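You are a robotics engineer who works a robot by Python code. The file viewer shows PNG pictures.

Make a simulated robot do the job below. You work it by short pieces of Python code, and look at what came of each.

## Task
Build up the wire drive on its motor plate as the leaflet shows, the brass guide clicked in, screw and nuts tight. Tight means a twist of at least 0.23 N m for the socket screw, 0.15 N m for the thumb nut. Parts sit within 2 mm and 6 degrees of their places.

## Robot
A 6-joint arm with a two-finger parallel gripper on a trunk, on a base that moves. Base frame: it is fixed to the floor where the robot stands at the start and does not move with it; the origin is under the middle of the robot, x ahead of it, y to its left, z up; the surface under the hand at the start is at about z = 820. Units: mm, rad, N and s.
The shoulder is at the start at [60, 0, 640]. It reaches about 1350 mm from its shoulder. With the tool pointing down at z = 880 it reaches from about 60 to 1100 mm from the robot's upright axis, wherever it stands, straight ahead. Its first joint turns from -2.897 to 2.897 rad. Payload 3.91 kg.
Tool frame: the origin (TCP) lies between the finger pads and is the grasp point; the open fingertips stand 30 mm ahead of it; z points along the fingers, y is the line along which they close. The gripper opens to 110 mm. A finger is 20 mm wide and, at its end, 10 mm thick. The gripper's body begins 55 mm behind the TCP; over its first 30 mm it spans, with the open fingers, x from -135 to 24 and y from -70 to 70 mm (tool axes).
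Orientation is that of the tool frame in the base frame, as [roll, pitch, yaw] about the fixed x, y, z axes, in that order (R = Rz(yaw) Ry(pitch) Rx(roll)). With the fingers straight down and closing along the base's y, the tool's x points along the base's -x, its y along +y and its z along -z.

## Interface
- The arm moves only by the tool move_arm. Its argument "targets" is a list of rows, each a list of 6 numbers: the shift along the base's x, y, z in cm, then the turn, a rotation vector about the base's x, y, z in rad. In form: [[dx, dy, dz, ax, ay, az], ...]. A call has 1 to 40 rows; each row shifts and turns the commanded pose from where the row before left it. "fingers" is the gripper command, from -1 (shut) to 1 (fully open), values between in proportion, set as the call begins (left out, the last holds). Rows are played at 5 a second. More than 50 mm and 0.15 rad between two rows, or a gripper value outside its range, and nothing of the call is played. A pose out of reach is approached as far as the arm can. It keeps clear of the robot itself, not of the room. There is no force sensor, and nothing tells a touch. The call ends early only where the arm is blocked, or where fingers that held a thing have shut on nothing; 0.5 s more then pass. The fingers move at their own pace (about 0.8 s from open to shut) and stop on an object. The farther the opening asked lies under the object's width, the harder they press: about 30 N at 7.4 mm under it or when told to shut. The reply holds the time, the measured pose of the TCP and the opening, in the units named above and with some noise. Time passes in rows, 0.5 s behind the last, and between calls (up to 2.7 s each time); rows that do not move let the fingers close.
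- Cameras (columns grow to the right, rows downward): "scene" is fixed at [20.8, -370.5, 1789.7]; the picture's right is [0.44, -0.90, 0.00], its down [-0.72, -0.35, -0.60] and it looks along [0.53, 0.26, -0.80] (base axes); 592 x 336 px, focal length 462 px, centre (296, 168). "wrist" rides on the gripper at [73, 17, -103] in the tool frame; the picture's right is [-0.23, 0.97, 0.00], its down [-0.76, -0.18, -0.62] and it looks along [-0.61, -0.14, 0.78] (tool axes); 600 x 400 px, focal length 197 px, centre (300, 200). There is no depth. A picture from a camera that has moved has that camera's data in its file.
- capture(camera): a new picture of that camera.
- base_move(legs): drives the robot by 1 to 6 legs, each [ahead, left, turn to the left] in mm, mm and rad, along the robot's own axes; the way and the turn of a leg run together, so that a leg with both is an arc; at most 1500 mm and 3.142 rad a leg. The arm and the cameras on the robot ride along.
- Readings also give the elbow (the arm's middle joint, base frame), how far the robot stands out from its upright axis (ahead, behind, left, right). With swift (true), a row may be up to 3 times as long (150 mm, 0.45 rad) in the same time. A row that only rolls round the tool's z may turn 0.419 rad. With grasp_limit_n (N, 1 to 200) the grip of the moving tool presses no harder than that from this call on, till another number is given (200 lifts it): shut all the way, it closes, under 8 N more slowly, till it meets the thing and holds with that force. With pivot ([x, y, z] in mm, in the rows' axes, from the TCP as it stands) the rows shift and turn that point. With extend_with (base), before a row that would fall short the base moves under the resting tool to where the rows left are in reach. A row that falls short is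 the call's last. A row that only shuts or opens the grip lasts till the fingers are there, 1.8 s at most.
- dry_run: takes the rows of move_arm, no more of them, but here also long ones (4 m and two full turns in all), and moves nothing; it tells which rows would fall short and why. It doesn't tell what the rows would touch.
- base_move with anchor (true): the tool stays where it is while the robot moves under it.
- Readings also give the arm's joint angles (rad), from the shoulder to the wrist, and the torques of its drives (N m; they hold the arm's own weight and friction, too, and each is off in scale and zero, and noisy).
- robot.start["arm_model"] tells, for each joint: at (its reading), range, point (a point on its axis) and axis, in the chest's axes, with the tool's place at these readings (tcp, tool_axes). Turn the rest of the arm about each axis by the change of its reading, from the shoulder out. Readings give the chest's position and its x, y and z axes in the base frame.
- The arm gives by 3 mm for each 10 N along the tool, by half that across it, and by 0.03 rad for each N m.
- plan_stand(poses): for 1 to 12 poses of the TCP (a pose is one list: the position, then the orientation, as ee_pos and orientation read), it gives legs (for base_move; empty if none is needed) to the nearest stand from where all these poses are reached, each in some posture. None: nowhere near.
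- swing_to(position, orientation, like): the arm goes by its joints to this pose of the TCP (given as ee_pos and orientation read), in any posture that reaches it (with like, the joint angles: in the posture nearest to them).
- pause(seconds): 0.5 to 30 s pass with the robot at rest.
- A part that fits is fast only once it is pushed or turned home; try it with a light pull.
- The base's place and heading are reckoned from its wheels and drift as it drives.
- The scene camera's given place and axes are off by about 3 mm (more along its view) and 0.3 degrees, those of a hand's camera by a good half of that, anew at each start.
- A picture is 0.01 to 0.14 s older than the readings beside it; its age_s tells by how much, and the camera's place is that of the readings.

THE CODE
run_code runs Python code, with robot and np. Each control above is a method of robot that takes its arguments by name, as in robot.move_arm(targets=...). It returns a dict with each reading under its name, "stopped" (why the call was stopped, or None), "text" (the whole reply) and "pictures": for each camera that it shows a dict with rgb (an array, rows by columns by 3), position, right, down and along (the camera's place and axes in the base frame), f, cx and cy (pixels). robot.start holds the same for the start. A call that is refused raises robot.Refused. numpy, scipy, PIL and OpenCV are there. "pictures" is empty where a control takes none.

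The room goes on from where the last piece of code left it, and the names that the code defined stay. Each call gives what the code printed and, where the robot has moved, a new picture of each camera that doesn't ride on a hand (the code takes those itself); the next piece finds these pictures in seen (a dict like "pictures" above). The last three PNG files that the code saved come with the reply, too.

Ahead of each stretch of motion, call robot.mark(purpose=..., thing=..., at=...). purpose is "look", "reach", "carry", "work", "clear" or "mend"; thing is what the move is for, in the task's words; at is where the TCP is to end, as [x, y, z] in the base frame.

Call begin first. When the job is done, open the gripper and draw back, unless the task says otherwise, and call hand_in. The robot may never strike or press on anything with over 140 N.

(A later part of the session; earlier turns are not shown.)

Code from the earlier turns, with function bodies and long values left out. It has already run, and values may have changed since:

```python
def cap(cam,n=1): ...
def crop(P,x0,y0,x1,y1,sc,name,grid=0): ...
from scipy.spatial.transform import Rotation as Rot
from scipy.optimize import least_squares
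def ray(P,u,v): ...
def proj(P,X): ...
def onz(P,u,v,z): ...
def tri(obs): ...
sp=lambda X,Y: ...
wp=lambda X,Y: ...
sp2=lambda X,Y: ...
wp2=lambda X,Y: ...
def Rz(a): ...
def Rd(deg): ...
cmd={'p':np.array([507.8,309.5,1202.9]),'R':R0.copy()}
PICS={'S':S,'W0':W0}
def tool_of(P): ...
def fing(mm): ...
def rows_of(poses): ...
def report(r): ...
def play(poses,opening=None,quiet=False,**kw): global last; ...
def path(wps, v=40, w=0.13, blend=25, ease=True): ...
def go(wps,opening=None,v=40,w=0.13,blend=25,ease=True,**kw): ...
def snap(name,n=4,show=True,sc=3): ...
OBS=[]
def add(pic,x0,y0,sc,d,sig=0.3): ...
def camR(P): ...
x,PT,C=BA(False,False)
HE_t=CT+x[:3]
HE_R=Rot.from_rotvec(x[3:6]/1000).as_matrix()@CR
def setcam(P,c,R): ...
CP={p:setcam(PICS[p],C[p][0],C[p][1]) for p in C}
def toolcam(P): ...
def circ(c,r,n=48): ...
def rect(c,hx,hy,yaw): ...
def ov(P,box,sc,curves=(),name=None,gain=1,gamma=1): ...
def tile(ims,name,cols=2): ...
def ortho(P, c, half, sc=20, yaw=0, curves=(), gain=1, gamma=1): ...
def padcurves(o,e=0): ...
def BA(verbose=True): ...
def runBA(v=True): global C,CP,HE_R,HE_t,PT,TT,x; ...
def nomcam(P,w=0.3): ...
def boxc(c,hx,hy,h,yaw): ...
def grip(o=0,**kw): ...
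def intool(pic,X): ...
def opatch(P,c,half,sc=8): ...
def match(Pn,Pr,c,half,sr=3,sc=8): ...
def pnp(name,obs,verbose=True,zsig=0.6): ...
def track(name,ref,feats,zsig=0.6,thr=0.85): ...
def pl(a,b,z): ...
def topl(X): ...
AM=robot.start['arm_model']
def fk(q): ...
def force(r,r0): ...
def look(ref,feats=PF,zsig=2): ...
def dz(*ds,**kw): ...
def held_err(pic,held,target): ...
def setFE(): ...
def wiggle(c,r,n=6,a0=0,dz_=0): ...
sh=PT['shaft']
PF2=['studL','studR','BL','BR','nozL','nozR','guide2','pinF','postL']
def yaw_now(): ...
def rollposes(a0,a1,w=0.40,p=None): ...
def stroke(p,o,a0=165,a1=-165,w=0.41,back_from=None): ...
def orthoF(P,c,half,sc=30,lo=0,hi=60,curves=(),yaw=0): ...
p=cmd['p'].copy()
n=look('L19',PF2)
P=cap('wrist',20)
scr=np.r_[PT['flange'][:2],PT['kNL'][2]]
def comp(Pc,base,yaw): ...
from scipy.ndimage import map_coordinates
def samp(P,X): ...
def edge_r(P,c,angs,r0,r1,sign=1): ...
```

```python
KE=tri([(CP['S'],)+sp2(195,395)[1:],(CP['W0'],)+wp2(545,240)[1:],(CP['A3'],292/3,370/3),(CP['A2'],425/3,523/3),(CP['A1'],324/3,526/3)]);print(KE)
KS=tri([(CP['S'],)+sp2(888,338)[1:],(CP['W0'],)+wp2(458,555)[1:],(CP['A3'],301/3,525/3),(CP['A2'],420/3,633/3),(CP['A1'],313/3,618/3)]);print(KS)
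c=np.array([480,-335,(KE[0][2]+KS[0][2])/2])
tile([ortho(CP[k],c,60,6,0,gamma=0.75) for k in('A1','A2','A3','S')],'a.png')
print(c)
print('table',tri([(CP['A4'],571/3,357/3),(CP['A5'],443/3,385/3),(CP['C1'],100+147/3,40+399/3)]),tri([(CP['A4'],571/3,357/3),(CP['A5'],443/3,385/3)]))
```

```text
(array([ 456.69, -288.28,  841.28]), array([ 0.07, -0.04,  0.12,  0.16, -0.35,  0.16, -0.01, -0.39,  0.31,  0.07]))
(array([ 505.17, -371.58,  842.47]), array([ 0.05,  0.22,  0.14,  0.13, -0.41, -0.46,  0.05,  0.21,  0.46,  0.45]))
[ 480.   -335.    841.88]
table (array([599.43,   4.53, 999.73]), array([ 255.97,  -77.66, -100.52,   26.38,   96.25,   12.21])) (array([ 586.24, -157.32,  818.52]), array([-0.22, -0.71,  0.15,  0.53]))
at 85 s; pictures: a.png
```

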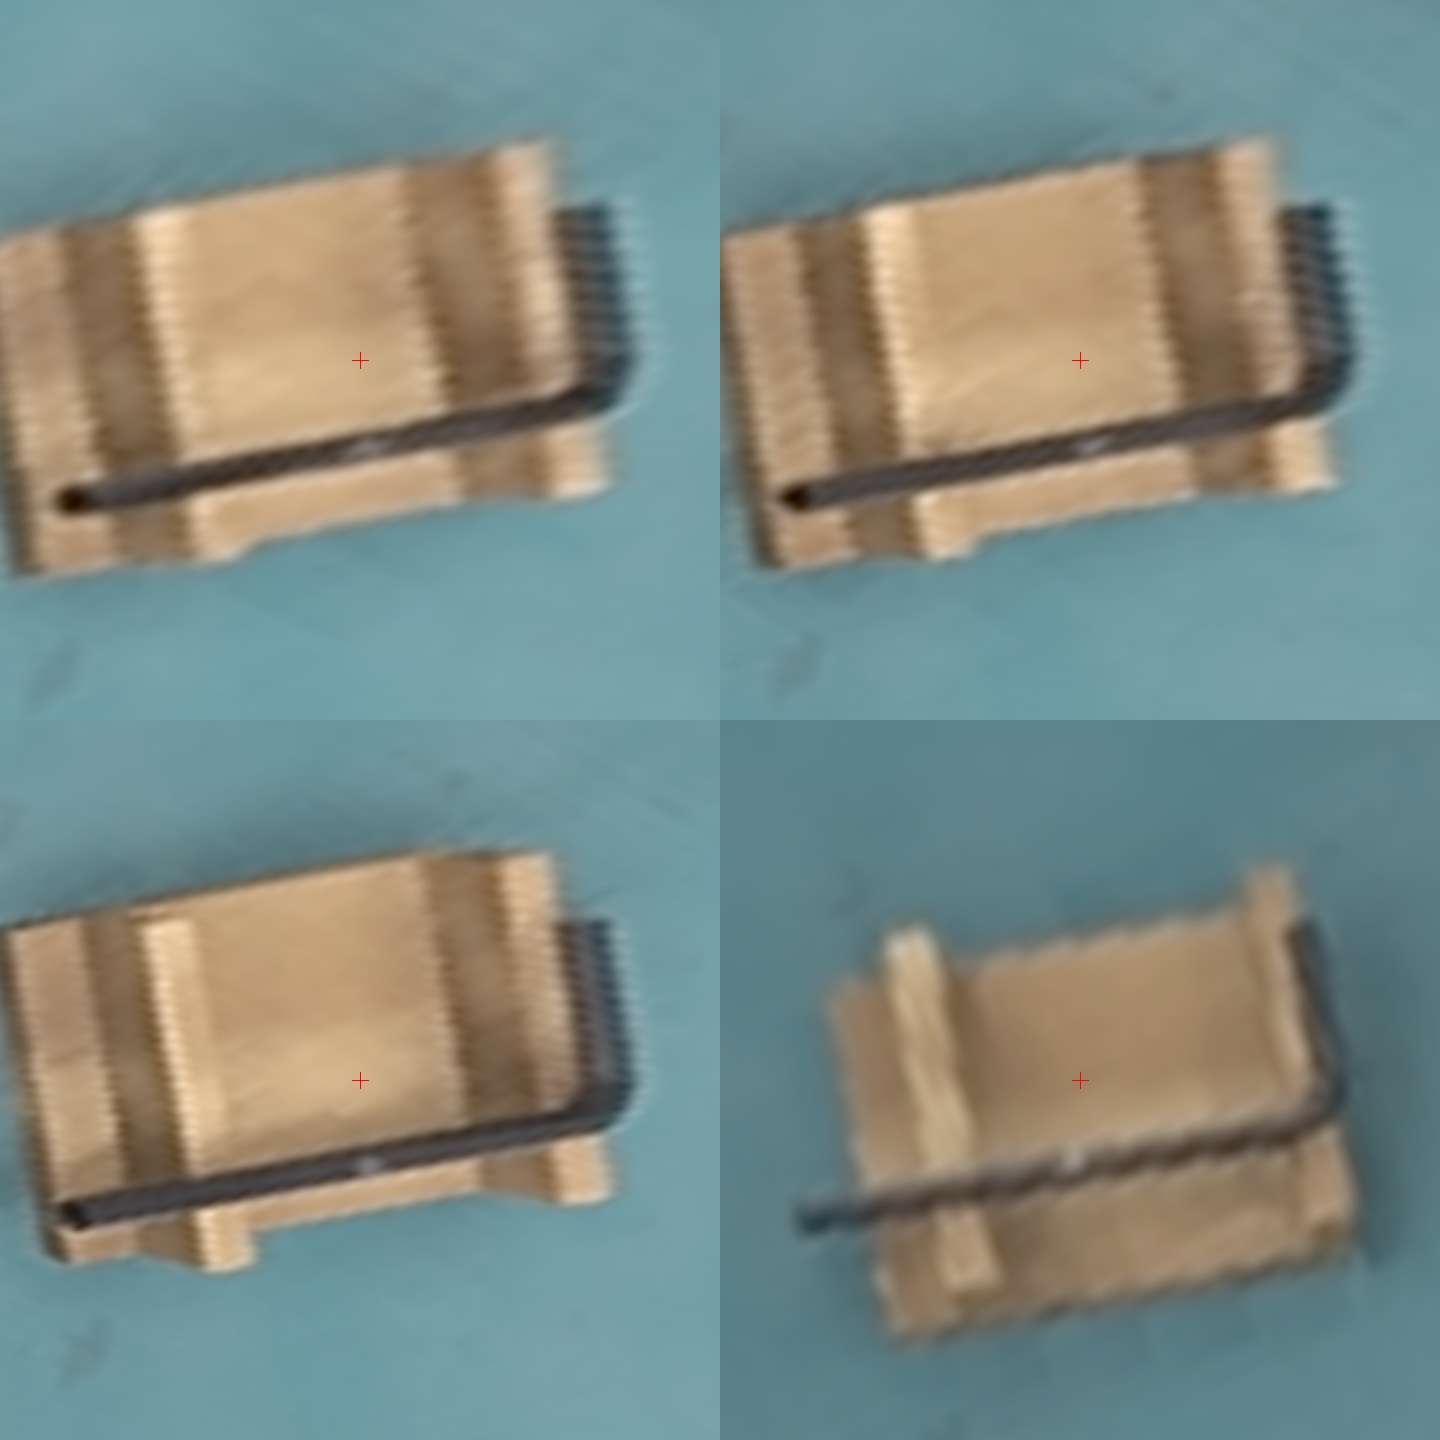

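```python
def hexphase(P,c,r0=1.5,r1=3.8):
    A=np.arange(0,360,5.); c=np.array(c,float)
    for it in range(3):
        r=edge_r(P,c,A,r0,r1); a=np.radians(A); c[:2]+=2*np.array([(r*np.cos(a)).mean(),(r*np.sin(a)).mean()])
    h={k:2*(r*np.exp(1j*k*a)).mean() for k in range(2,9)}
    print('c',c,'r',r.mean().round(2),'amps',{k:round(abs(v),2) for k,v in h.items()},'corner at',np.degrees(np.angle(h[6]))/6)
hexphase(CP['L21'],sh+[0,0,8])
kE=np.array([456.7,-288.3,841.9]); kl=np.array([-np.sin(np.radians(10.7)),np.cos(np.radians(10.7)),0]); ks=np.array([kl[1],-kl[0],0]); kB=kE-90.5*kl; print(kB)
def Rpick(t):
    t=np.radians(t); z=ks*np.sin(t)-np.array([0,0,1.])*np.cos(t); xx=-kl; return np.stack([xx,np.cross(z,xx),z],1)
def Ruse(t,a):
    t=np.radians(t);a=np.radians(a); l=np.array([np.cos(a),np.sin(a),0]); h=np.array([l[1],-l[0],0]); z=-np.array([0,0,1.])*np.sin(t)-h*np.cos(t); return np.stack([-l,np.cross(z,-l),z],1)
for t in(30,55):
  for a in(-20,-60,-100):
    Rg=Rpick(t); pg=kB+45*kl-Rg@[0,0,22]; tip=Rg.T@(kB+31.7*ks-pg)
    Ru=Ruse(t,a); pu=sh+[0,0,5]-Ru@tip; Rm=Ruse(t,-10); 
    seq=[(np.array([480,-60,1040.]),Rd(-100)),(np.array([470,-200,1030.]),Rd(0)),(pg-Rg@[0,0,60],Rg),(pg,Rg),(pg+[0,0,150],Rg),(np.array([480,-200,1050.]),Rd(20)),(pu+[0,0,40],Ru),(pu,Ru)]
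    dr=robot.dry_run(targets=rows_of(seq)); print(t,a,tip,pu,dr['text'],{k:v for k,v in dr.items() if k not in('text','pictures','stopped')})
```

```text
c [484.68   8.   958.46] r 2.73 amps {2: np.float64(0.09), 3: np.float64(0.07), 4: np.float64(0.1), 5: np.float64(0.1), 6: np.float64(0.08), 7: np.float64(0.05), 8: np.float64(0.08)} corner at 14.694730329058615
[ 473.5  -377.23  841.9 ]
30 -20 [ 45.   -27.45  37.85] [520.44 -24.85 998.16] every row is in reach {'every row is in reach': ''}
30 -60 [ 45.   -27.45  37.85] [490.67 -40.05 998.16] every row is in reach {'every row is in reach': ''}
30 -100 [ 45.   -27.45  37.85] [458.09 -32.56 998.16] every row is in reach {'every row is in reach': ''}
55 -20 [ 45.   -18.18  47.97] [ 522.64  -18.8  1005.18] would fall short: row 3, 4, 5 (row 3: joint 6 at its end (1 is at the shoulder); short by 31.0 mm and 0.279 rad; another posture of the arm reaches the last pose; with extend_with the robot looks for a place from which the rows are in reach) {'would fall short': 'row 3, 4, 5 (row 3: joint 6 at its end (1 is at the shoulder); short by 31.0 mm and 0.279 rad; another posture of the arm reaches the last pose; with extend_with the robot looks for a place from which the rows are in reach)'}
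55 -60 [ 45.   -18.18  47.97] [ 496.24  -36.83 1005.18] would fall short: row 3, 4, 5 (row 3: joint 6 at its end (1 is at the shoulder); short by 31.0 mm and 0.279 rad; another posture of the arm reaches the last pose; with extend_with the robot looks for a place from which the rows are in reach) {'would fall short': 'row 3, 4, 5 (row 3: joint 6 at its end (1 is at the shoulder); short by 31.0 mm and 0.279 rad; another posture of the arm reaches the last pose; with extend_with the robot looks for a place from which the rows are in reach)'}
55 -100 [ 45.   -18.18  47.97] [ 464.43  -33.68 1005.18] would fall short: row 3, 4, 5 (row 3: joint 6 at its end (1 is at the shoulder); short by 31.0 mm and 0.279 rad; another posture of the arm reaches the last pose; with extend_with the robot looks for a place from which the rows are in reach) {'would fall short': 'row 3, 4, 5 (row 3: joint 6 at its end (1 is at the shoulder); short by 31.0 mm and 0.279 rad; another posture of the arm reaches the last pose; with extend_with the robot looks for a place from which the rows are in reach)'}
at 85 s; pictures: scene
```

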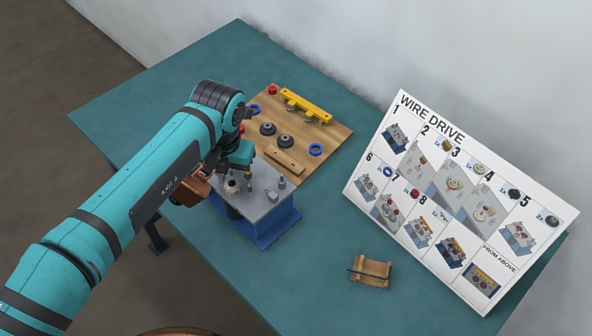

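```python
CH=np.array([61.5,0,639.5])
def fkR(q):
    pts,ax=fk(q); R=np.array(AM['tool_axes'],float).T
    M=np.eye(3)
    for i in range(7):
        a=np.array(AM['axis'][i],float)
        if np.linalg.norm(a)>.5: M=M@Rot.from_rotvec(a*(q[i]-AM['at'][i])).as_matrix()
    return pts[7]+CH,M@R,[p+CH for p in pts]
def ik(p,R,q0):
    def f(q):
        a,B,_=fkR(q); return np.r_[a-p,300*Rot.from_matrix(B@R.T).as_rotvec(),q[2]]
    return least_squares(f,np.array(q0,float)).x
robot.mark(purpose='reach',thing='hex key',at=[454,-335,861])
go([((485,7.8,1012),Rd(-145))],v=15,w=0.145); D0=snap('D0',16,show=False); track('D0','L21',PF2,0.6)
Rg=Rpick(30); pg=kB+42*kl-Rg@[0,0,22]
wp_=[((485,0,1045),Rd(-115)),((455,-190,1045),Rd(-10)),(pg-Rg@[0,0,120],Rot.from_rotvec([0,0,-0.25]).as_matrix()@Rpick(27)),(pg-Rg@[0,0,40],Rg)]
ps=path(wp_,v=45,w=0.147,blend=30); print(len(ps))
q=last['joint angles']
for i,(p,R) in enumerate(ps):
    q=ik(p,R,q)
    if i%4==0 or i==len(ps)-1: print(p,q,'elbow',fkR(q)[2][3])
print(robot.dry_run(targets=rows_of(ps))['text'])
hexphase(CP['D0'],sh+[0,0,8])
orthoF(CP['D0'],sh+[0,0,8],10,30,0,130).save('a.png')
```

```text
t 86.7 cmd [ 485.     7.8 1012. ] ee-cmd [ 0.5  1.9 -0.2] drot(mrad) [-2.2   2.12 -2.86] open 30.3 stop None
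   q [-0.024, -0.29, 0.0, 1.951, -0.002, 1.482, 2.557] tau [0.62, -5.39, 0.79, -16.98, -0.29, 0.11, 0.07]
D0 cam tcp-cmd [-0.81  2.01  0.39] drot [-1.02  5.22 -0.9 ]
D0 seen-cmd [-0.53  0.63 -0.01 -1.46  4.44 -0.57] res [ 0.4  0.   0.7  0.4  0.6  0.1 -3.3 -0.8]
   studL:0.78 studR:0.62 BL:0.00 BR:0.98 nozL:0.89 nozR:0.89 guide2:0.84 pinF:0.94 postL:0.00
32
[ 485.      7.05 1015.18] [-0.02 -0.29 -0.    1.95 -0.    1.48  2.5 ] elbow [ -64.09   -3.62 1221.67]
[ 483.1   -11.54 1042.83] [ 0.02 -0.29 -0.    1.9  -0.    1.53  1.9 ] elbow [ -65.29    1.76 1221.42]
[ 474.22  -68.26 1045.  ] [ 0.16 -0.29  0.    1.9  -0.    1.54  1.19] elbow [ -67.18   19.01 1220.68]
[ 464.78 -128.04 1045.  ] [ 0.3  -0.29  0.    1.89 -0.    1.54  0.47] elbow [ -58.77   35.35 1221.68]
[ 454.22 -187.31 1042.17] [ 0.44 -0.27 -0.    1.89 -0.01  1.51 -0.24] elbow [ -45.61   47.19 1223.36]
[ 435.89 -241.49 1019.07] [ 0.56 -0.31  0.    1.96 -0.02  1.32 -0.92] elbow [ -56.96   71.34 1218.69]
[ 416.22 -294.5   992.38] [ 0.74 -0.33  0.    2.04  0.13  1.13 -1.7 ] elbow [ -51.03   98.98 1215.75]
[ 402.56 -343.7   958.42] [ 0.93 -0.29  0.    2.09  0.4   1.06 -2.57] elbow [ -14.57   96.85 1221.96]
[ 435.24 -341.71  895.59] [ 0.92 -0.2  -0.    2.15  0.55  1.02 -2.93] elbow [  14.08   56.73 1230.21]
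every row is in reach
c [484.81   7.85 958.46] r 2.95 amps {2: np.float64(0.06), 3: np.float64(0.1), 4: np.float64(0.11), 5: np.float64(0.11), 6: np.float64(0.02), 7: np.float64(0.06), 8: np.float64(0.06)} corner at 8.48547724720378
at 87 s; pictures: scene, a.png
```

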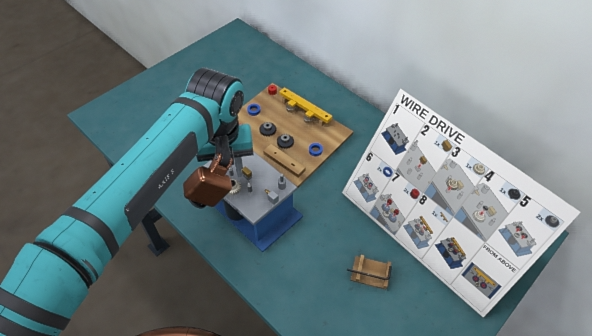

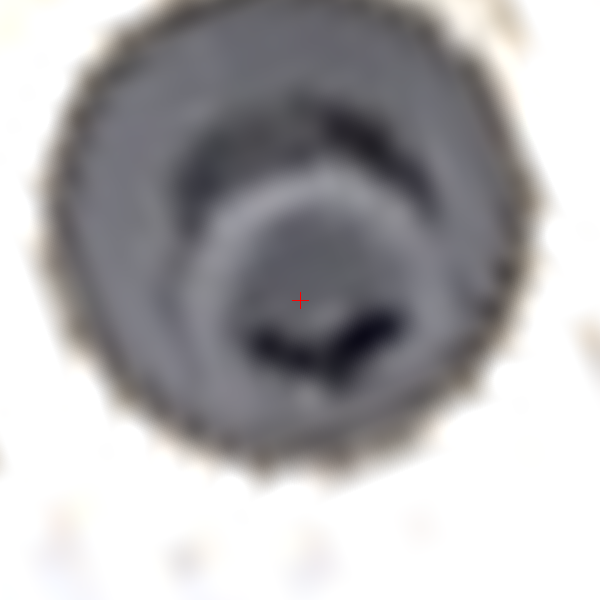

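```python
play(ps,opening=22); D1=snap('D1',8)
def keyc(B,l,s): return [np.array([B+90.5*l,B,B+31.7*s])]
CP['D1']=nomcam(D1)
ov(CP['D1'],(240,70,360,235),8,keyc(kB,kl,ks),'a.png',gamma=0.7)
```

```text
t 93.6 cmd [ 435.24 -341.71  895.59] ee-cmd [ 0.46  0.81 -1.39] drot(mrad) [ 6.08  0.13 -3.96] open 22.3 stop None
   q [0.922, -0.204, 0.0, 2.149, 0.555, 1.023, -2.927] tau [0.87, -8.56, 0.84, -17.27, 0.77, -0.08, 0.27]
D1 cam tcp-cmd [-0.73 -0.15 -1.71] drot [ 6.97  0.08 -4.79]
at 94 s; pictures: scene, D1.png, a.png
```

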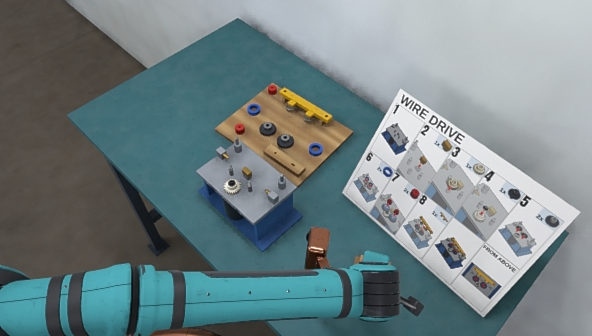

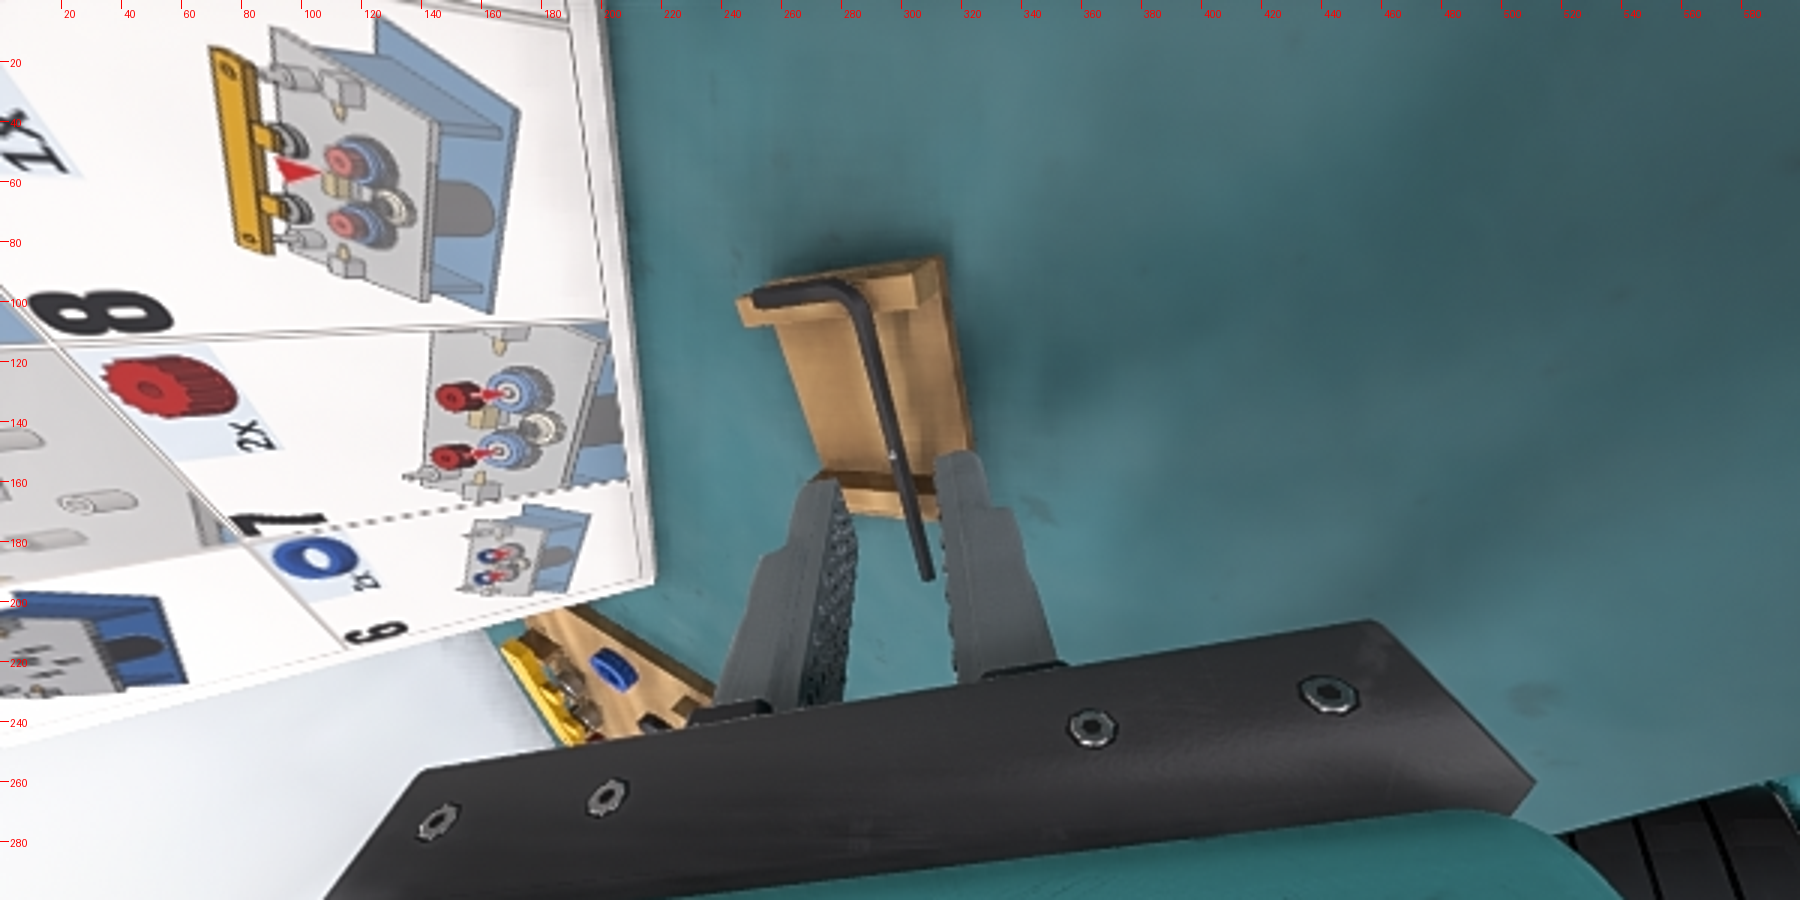

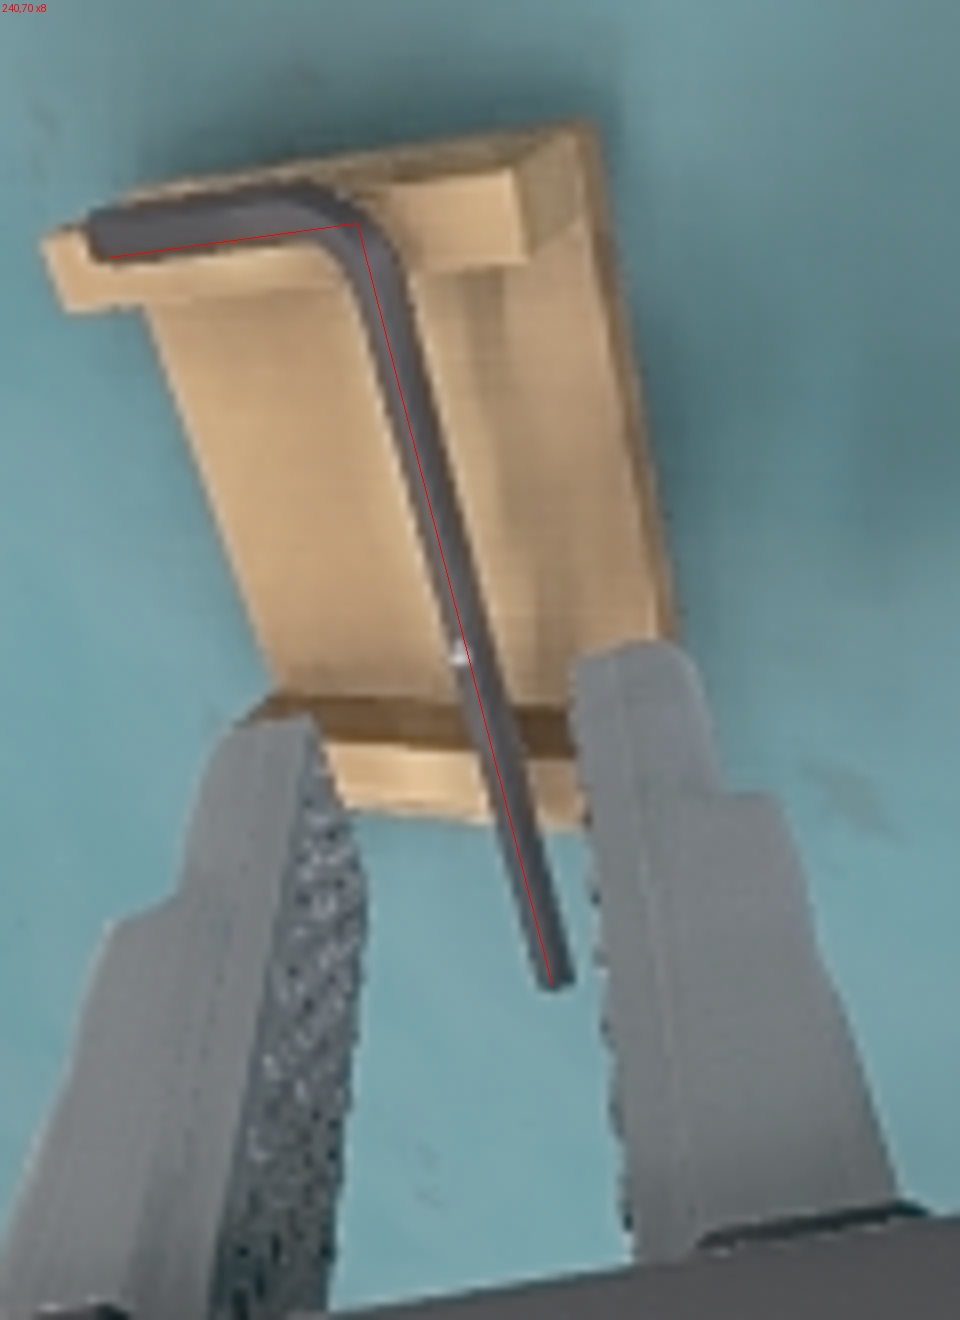

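```python
def prof(P,B,l,d0,d1):
    mid=B+l*(d0+d1)/2; v=P['position']-mid; v-=l*(v@l); v/=np.linalg.norm(v); w=np.cross(l,v)
    ts=np.arange(-5,5.01,0.33); ds=np.arange(d0,d1,0.2)
    X=B+ds[:,None,None]*l+ts[None,:,None]*w; print('view',v,'w',w); print(np.round(samp(P,X).mean(0)).astype(int))
print(np.arange(-5,5.01,0.33))
prof(CP['D1'],kB,kl,10,22); prof(CP['D1'],kB,kl,22,36); prof(CP['D1'],kB-2.5*kl,ks,12,28)
print('L',onz(CP['D1'],240+90/8,70+236/8,841.9)-kB)
tile([orthoF(CP['D1'],kB+12*kl+14*ks,24,16,30,110,yaw=10.7)],'a.png')
for nm,uv in{'rail1 far':(528,260),'rail2 near':(470,752)}.items(): X=onz(CP['D1'],240+uv[0]/8,70+uv[1]/8,839.4)-kB; print(nm,X@kl,X@ks)
print('base corner',tri([(CP['D1'],240+583/8,70+122/8),(CP['S'],)+sp2(822,705)[1:]]),'rail corner',tri([(CP['D1'],240+40/8,70+238/8),(CP['S'],)+sp2(900,268)[1:]]))
```

```text
[-5.   -4.67 -4.34 -4.01 -3.68 -3.35 -3.02 -2.69 -2.36 -2.03 -1.7  -1.37 -1.04 -0.71 -0.38 -0.05  0.28  0.61  0.94  1.27  1.6   1.93  2.26  2.59
  2.92  3.25  3.58  3.91  4.24  4.57  4.9 ]
view [-0.58 -0.11  0.8 ] w [0.79 0.15 0.59]
[130 134 142 147 139 113  77  51  42  45  50  51  52  56  64  70  71  66  59  61  81 115 145 154 148 139 135 133 132 131 129]
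view [-0.58 -0.11  0.8 ] w [0.79 0.15 0.59]
[132 135 142 148 140 115  81  54  43  44  48  50  52  57  66  73  74  68  61  65  87 121 150 161 155 146 142 140 140 138 136]
view [ 0.04 -0.19  0.98] w [ 0.18 -0.96 -0.19]
[141 145 152 153 133  94  61  49  53  57  59  59  59  60  61  59  54  49  46  43  46  62  87 102  95  79  69  67  68  70  71]
L [33.29  4.02  0.  ]
rail1 far 5.404524163993882 -15.801112560863633
rail2 near 58.08813803906863 5.032823411573855
base corner (array([ 461.52, -380.72,  818.93]), array([-0.07, -0.01, -0.11,  0.17])) rail corner (array([ 520.58, -369.72,  835.07]), array([ 0.06,  0.04,  0.19, -0.07]))
at 94 s; pictures: a.png
```

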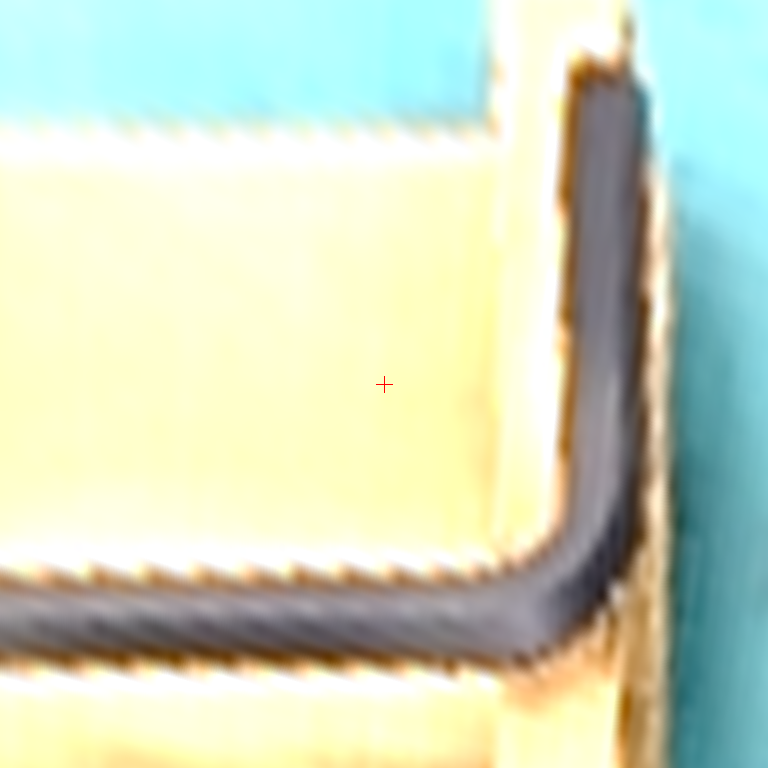

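```python
def tool_from_cam(Q):
    R=camR(Q)@HE_R.T; return Q['position']-R@HE_t,R
TT['D1']=tool_from_cam(CP['D1'])
K=kB+42*kl-0.72*np.array([0.79,0.15,0.59]); print(intool('D1',K))
e=held_err('D1',[0,0,23.5],K); free=last
go([(cmd['p']+e,cmd['R'])],opening=14,v=15); print('F',force(last,free))
D2=snap('D2',8,show=False); CP['D2']=nomcam(D2); TT['D2']=tool_from_cam(CP['D2'])
B2_=kB-1.8*kl-0.72*np.array([0.79,0.15,0.59])
ov(CP['D2'],(225,75,345,235),8,keyc(B2_,kl,ks),'a.png',gamma=0.7)
```

```text
[ 0.1   0.3  61.74]
t 95.3 cmd [ 453.8  -338.24  862.33] ee-cmd [-0.3   0.54 -2.43] drot(mrad) [ 2.33 -1.59 -5.96] open 14.5 stop None
   q [0.885, -0.171, 0.0, 2.185, 0.576, 0.939, -2.939] tau [0.47, -9.63, 0.7, -16.31, 0.88, -0.21, 0.25]
F [-1.14 -0.04  1.24]
D2 cam tcp-cmd [ 0.13  0.25 -0.33] drot [-0.33 -2.46 -3.82]
at 95 s; pictures: scene, a.png
```

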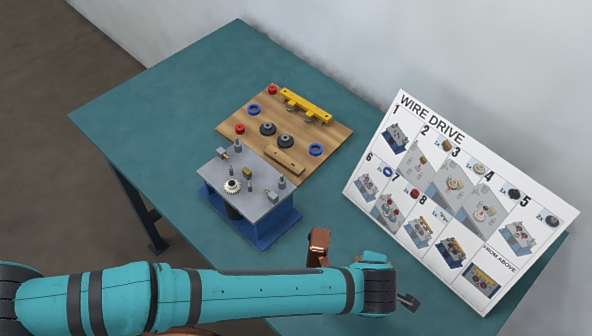

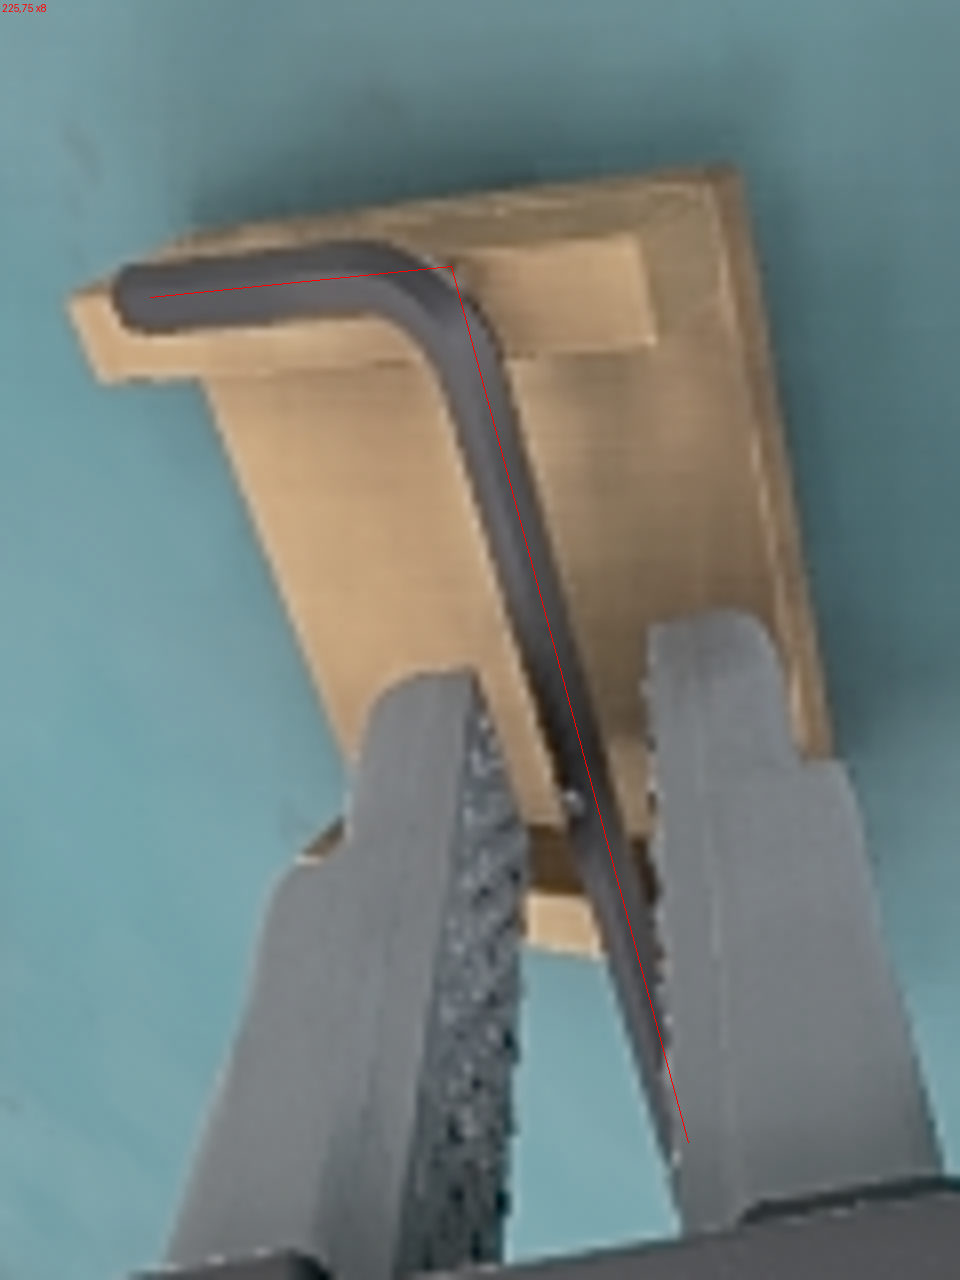

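```python
for a,b in[((40,238),(68,300)),((528,260),(657,342)),((515,168),(637,235)),((68,310),(100,381)),((459,653),(573,799))]:
    X,r=tri([(CP['D1'],240+a[0]/8,70+a[1]/8),(CP['D2'],225+b[0]/8,75+b[1]/8)]); print(X,r,intool('D2',X))
KEYPOSE=(cmd['p'].copy(),cmd['R'].copy())
grip(0); D3=snap('D3',8,show=False)
Bt=np.array([43.8,0,23.5]); st=np.array([0,-np.cos(np.pi/6),0.5]); tipT=Bt+34*st
Ru=Ruse(30,-50); pu=sh+[0,0,8+20]-Ru@tipT
qa=np.array(last['joint angles']); qb=ik(pu,Ru,[0.3,-0.6,0,2.2,0.8,1.0,0]); print(qb)
Rmid=fkR((qa+qb)/2)[1]; Rmid=Rot.from_matrix(Rmid).as_matrix()
wp_=[(cmd['p']+[-8,0,50],Rg),((480,-210,1040),Rmid),(pu+[0,0,35],Ru),(pu,Ru)]
ps=path(wp_,v=40,w=0.145,blend=25); print(len(ps)); q=qa
for i,(p,R) in enumerate(ps):
    q=ik(p,R,q)
    pts=np.array([[x_,y_,z_] for x_,y_,z_ in[(24,70,-55),(24,-70,-55),(-30,70,-55),(-30,-70,-55),(-135,40,-55),(-135,-40,-55),tipT]])@R.T+p
    if i%3==0 or i==len(ps)-1: print(p,q,'low',pts[pts[:,2].argmin()],'leaf',((pts[:,:2]-[651,-198])@[0.93,-0.37]-(pts[:,2]-820)*0.55).max().round())
print(robot.dry_run(targets=rows_of(ps+[(sh+[0,0,5]-Ruse(30,a)@tipT,Ruse(30,a)) for a in(-50,-90,-130,-170)]))['text'])
ov(toolcam(D3),(225,85,345,205),8,[np.array([Bt-[90,0,0],Bt,tipT])],'a.png',gamma=0.7)
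```

```text
[ 512.   -372.97  843.63] [ 0.14  0.14 -0.11 -0.11] [ 44.88 -34.6   41.55]
[ 458.84 -373.79  836.64] [-0.42  0.05  0.34 -0.04] [35.92 14.24 21.34]
[ 457.65 -382.71  840.82] [-0.72  0.08  0.57 -0.06] [44.47 14.59 16.31]
[ 510.34 -366.3   844.03] [-0.13 -0.1   0.11  0.09] [ 38.02 -34.45  41.  ]
[ 464.2  -336.55  845.74] [-0.22 -0.    0.18  0.  ] [ 0.3  -0.81 19.52]
t 96.8 cmd [ 453.8  -338.24  862.33] ee-cmd [-0.1   2.24 -1.73] drot(mrad) [ 0.36 -1.96 -5.95] open 4.2 stop None
   q [0.883, -0.173, 0.0, 2.185, 0.574, 0.939, -2.937] tau [0.51, -10.06, 0.7, -15.92, 0.68, 0.06, 0.23]
D3 cam tcp-cmd [-1.89  2.63 -0.83] drot [ 0.55 -1.11 -3.64]
[ 0.46 -0.43 -0.    2.22  1.09  1.11  0.01]
23
[ 451.6  -338.24  876.07] [ 0.88 -0.18  0.    2.16  0.56  0.97 -2.92] low [ 504.69 -372.79  855.72] leaf -91.0
[ 453.77 -308.37  942.07] [ 0.86 -0.23 -0.    2.09  0.57  1.12 -2.53] low [ 497.05 -348.95  911.98] leaf -138.0
[ 464.2  -269.24  981.02] [ 0.82 -0.26 -0.    2.06  0.64  1.2  -2.07] low [ 493.08 -310.46  937.51] leaf -170.0
[ 474.64 -230.12 1019.97] [ 0.78 -0.31  0.    2.05  0.73  1.22 -1.61] low [ 489.8  -263.69  964.58] leaf -205.0
[ 482.6  -184.07 1042.9 ] [ 0.71 -0.34  0.    2.05  0.79  1.24 -1.14] low [ 484.93 -200.93  978.59] leaf -241.0
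[ 487.85 -131.74 1048.75] [ 0.63 -0.37  0.    2.08  0.87  1.26 -0.69] low [ 479.44 -125.34  983.07] leaf -244.0
[ 493.1   -79.42 1054.6 ] [ 0.55 -0.4  -0.    2.12  0.97  1.22 -0.26] low [479.73 -49.14 996.89] leaf -236.0
[ 497.23  -38.19 1033.24] [ 0.46 -0.43 -0.    2.2   1.08  1.12  0.03] low [484.67   8.45 987.49] leaf -229.0
[ 497.23  -38.19 1024.21] [ 0.46 -0.43  0.    2.22  1.09  1.11  0.01] low [484.67   8.45 978.46] leaf -224.0
would fall short: row 26, 27 (row 26: joint 6 at its end (1 is at the shoulder); short by 3.0 mm and 0.07 rad; another posture of the arm reaches the last pose; with extend_with the robot looks for a place from which the rows are in reach)
at 97 s; pictures: scene, a.png
```

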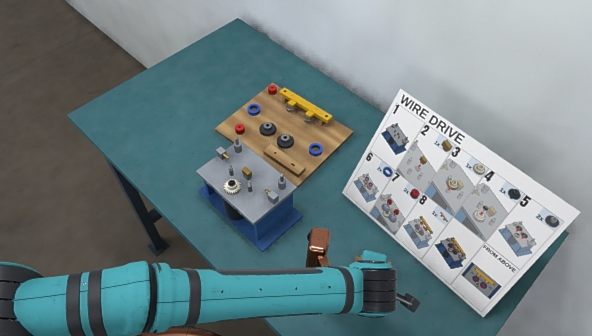

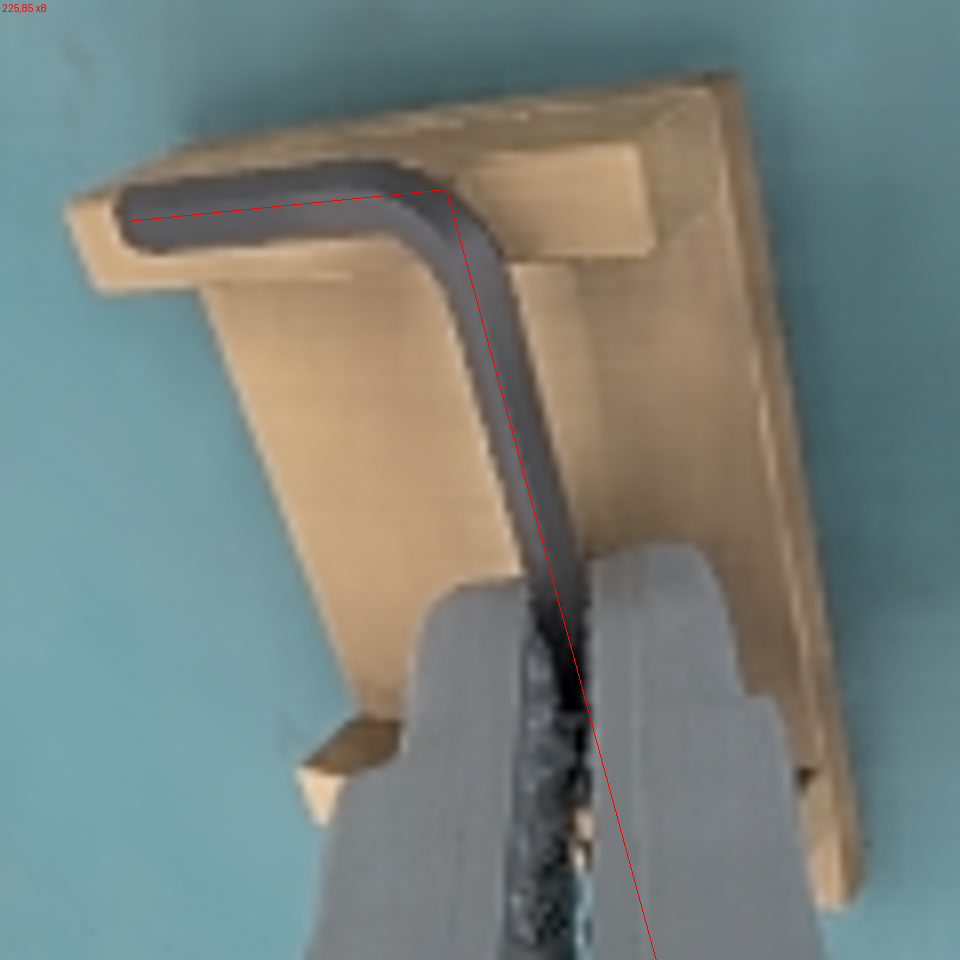

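```python
robot.mark(purpose='carry',thing='hex key',at=[float(v) for v in pu-[0,0,20]])
play(ps); D4=snap('D4',8); CP['D4']=nomcam(D4)
ov(CP['D4'],(190,60,310,160),10,[PT[k] for k in('studL','studR','guide2','BL_no','BL_fo')]+[circ(sh+[0,0,8],5)],'a.png',gamma=0.7)
S2=cap('scene',10); S2=setcam(S2,*C['S'])
ov(S2,(205,145,285,205),14,[np.array([Bt-[90,0,0],Bt,tipT])@cmd['R'].T+cmd['p'],circ(sh+[0,0,8],5)],'b.png')
```

```text
t 102.5 cmd [ 497.23  -38.19 1024.21] ee-cmd [-0.73  1.79  0.09] drot(mrad) [ 1.52  5.97 -1.92] open 4.2 stop None
   q [0.466, -0.438, 0.0, 2.218, 1.086, 1.117, 0.019] tau [0.96, 0.15, 0.83, -18.08, 1.56, -0.17, -0.07]
D4 cam tcp-cmd [-1.42  1.45  0.38] drot [ 0.54  6.35 -2.98]
at 103 s; pictures: scene, D4.png, a.png, b.png
```

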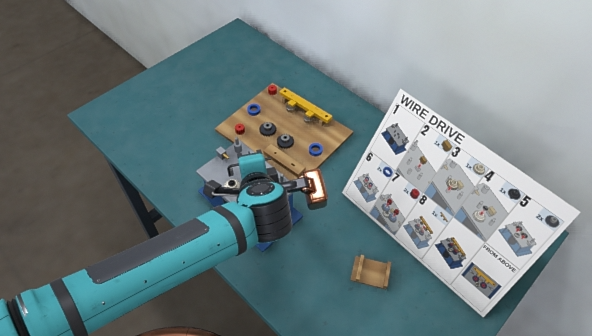

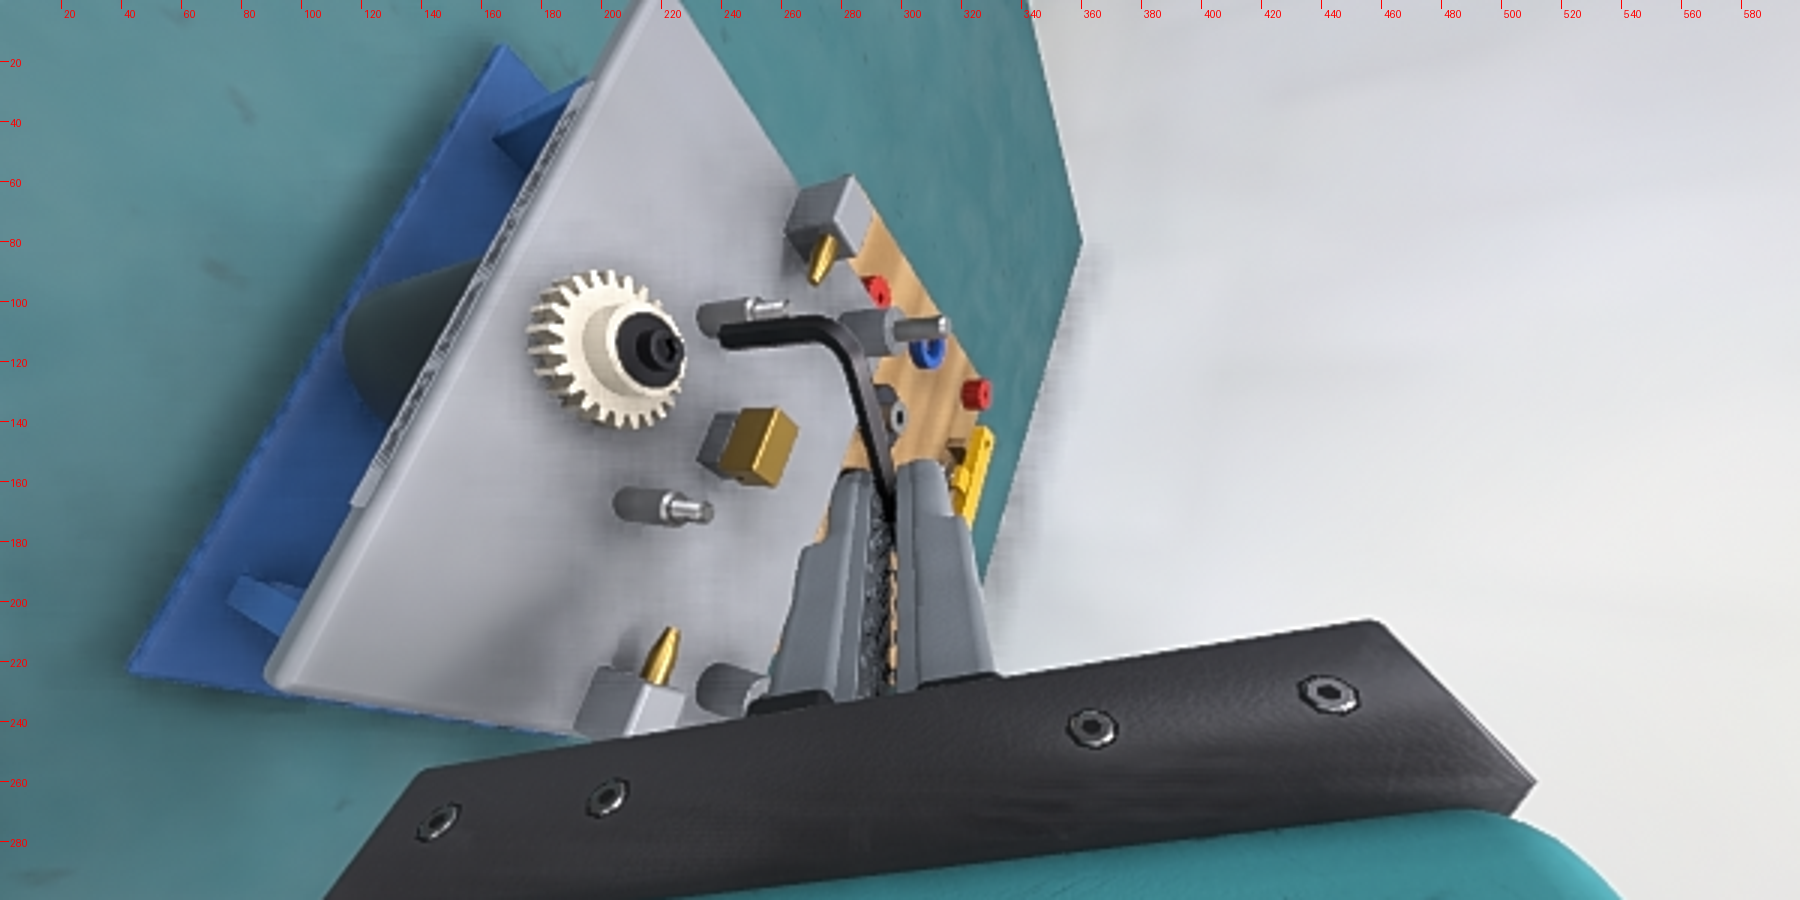

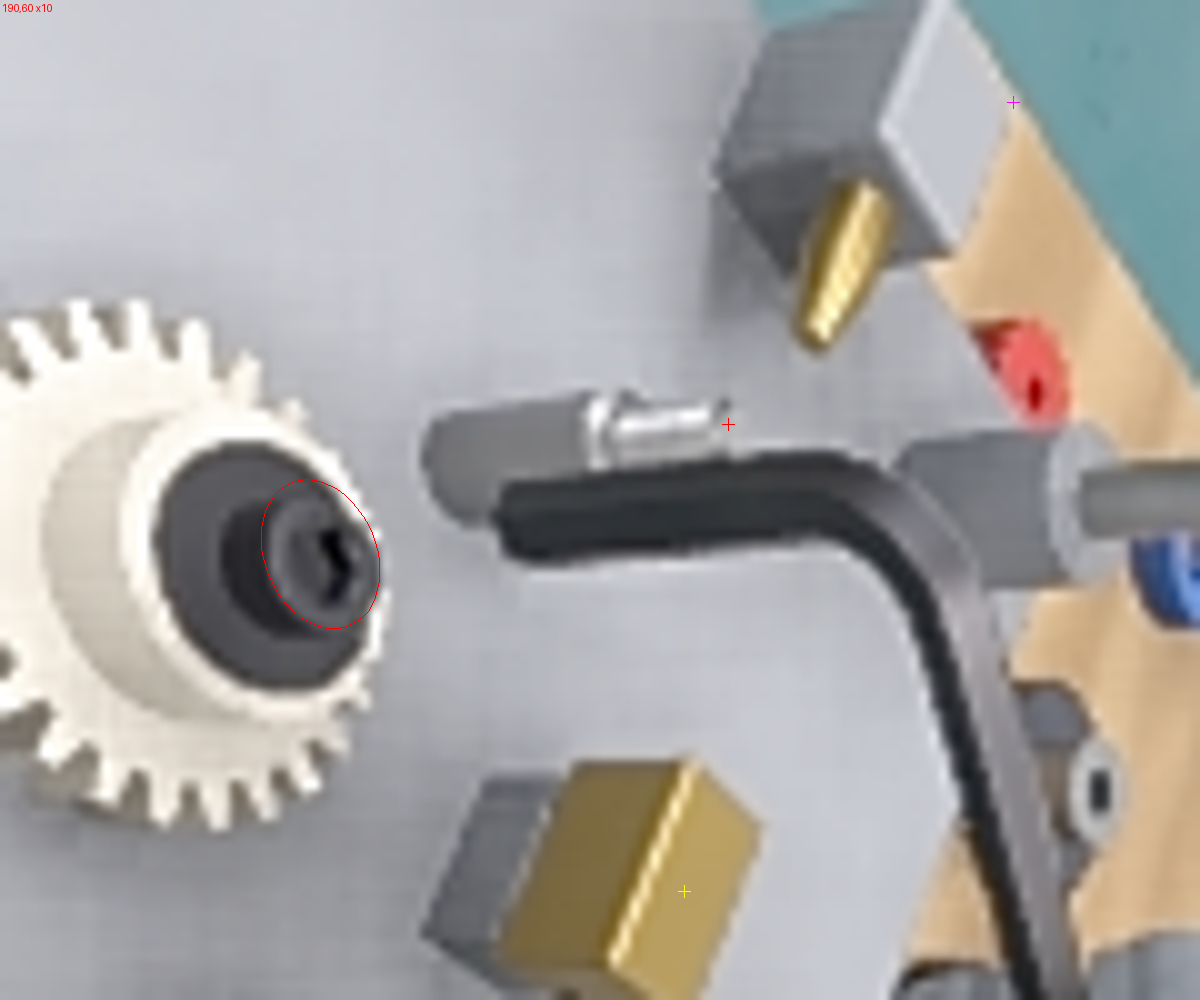

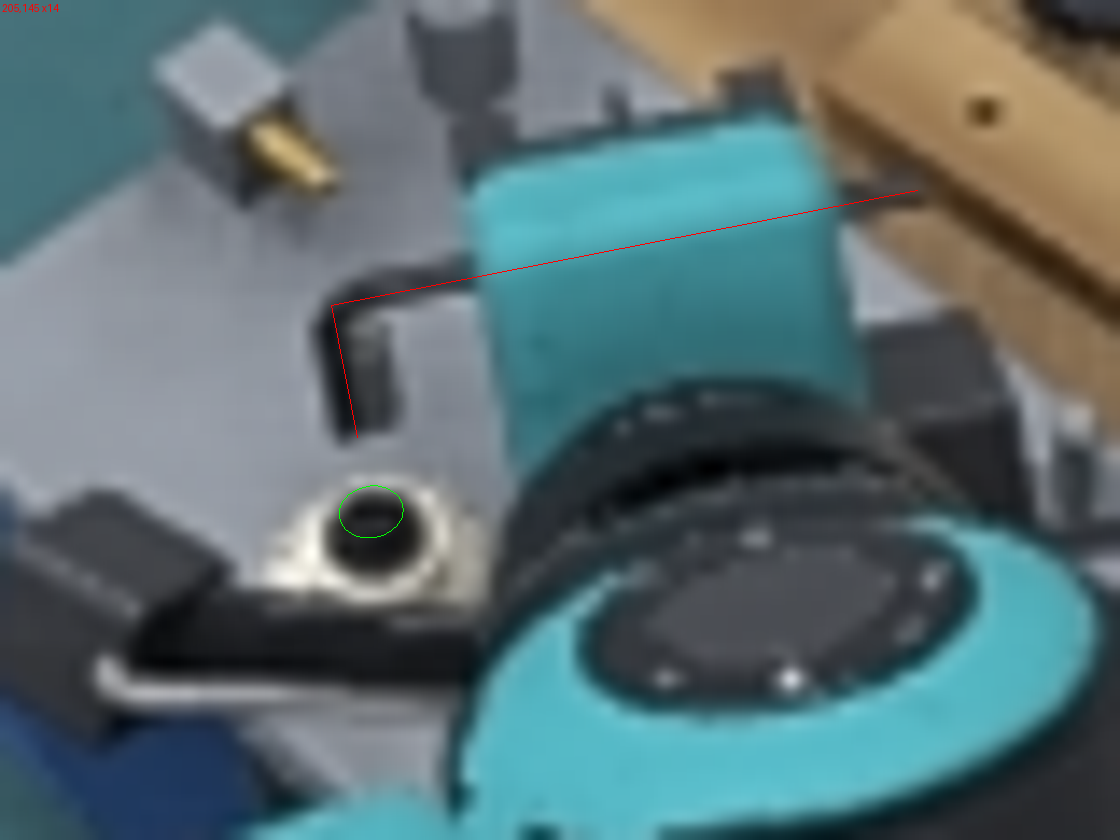

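```python
add('D4',0,0,3,{'studR':(706,511),'postL':(944,327),'guide2':(775,447),'nut2':(983,395),'gear1':(899,417)},0.35)
add('D4',190,60,10,{'studL':(724,424),'BL_fo':(1016,108),'BL_fi':(955,258),'nut1':(1034,391),'head':(322,559)},0.3)
OBS.append(('L21','head',*proj(CP['L21'],[484.68,8.0,958.46]),0.25)); OBS.append(('D0','head',*proj(CP['D0'],[484.85,7.8,958.46]),0.25))
for p in('L21','D0'):
    for k in('guide2','studL','BR_fo','BL_fo','shaft'): OBS.append((p,k,*proj(CP[p],PT[k]),0.35))
runBA(False); setFE(); sh=PT['shaft']; print(HE_t,sh,PT['head'],PT['guide2'],PT['slot'],TT['D4'][0]-cmd['p'],Rot.from_matrix(TT['D4'][1]@cmd['R'].T).as_rotvec()*1000)
def hexc(c,r,u,v,ph=0): a=np.radians(ph+60*np.arange(7)); return np.array(c)+r*(np.cos(a)[:,None]*u+np.sin(a)[:,None]*v)
ex=np.array([1.,0,0]); ey=np.array([0,1.,0]); nt=np.cross(ex,st)
def keywire(B,L,r=2.75):
    h0=hexc(B+L*st,r,ex,nt); h1=hexc(B+12*st,r,ex,nt); g0=hexc(B-12*ex,r,st,nt); g1=hexc(B-40*ex,r,st,nt)
    return [h0]+[np.array([h0[i],h1[i]]) for i in(0,3)]+[np.array([g0[i],g1[i]]) for i in(0,3)]
hd=PT['head']
tile([ov(toolcam(D4),(232,98,302,168),11,keywire(Bt,33),gamma=0.6),orthoF(CP['D4'],hd,8,45,5,80,[hexc(hd,3,ex,ey,10)])],'a.png')
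```

```text
[ 70.12  17.58 -99.92] [484.67   8.72 950.51] [484.63   8.31 958.36] [526.74  -6.06 956.69] [526.65  -5.62 941.55] [-1.03  0.48  0.71] [ 0.62  3.55 -0.37]
at 103 s; pictures: a.png
```

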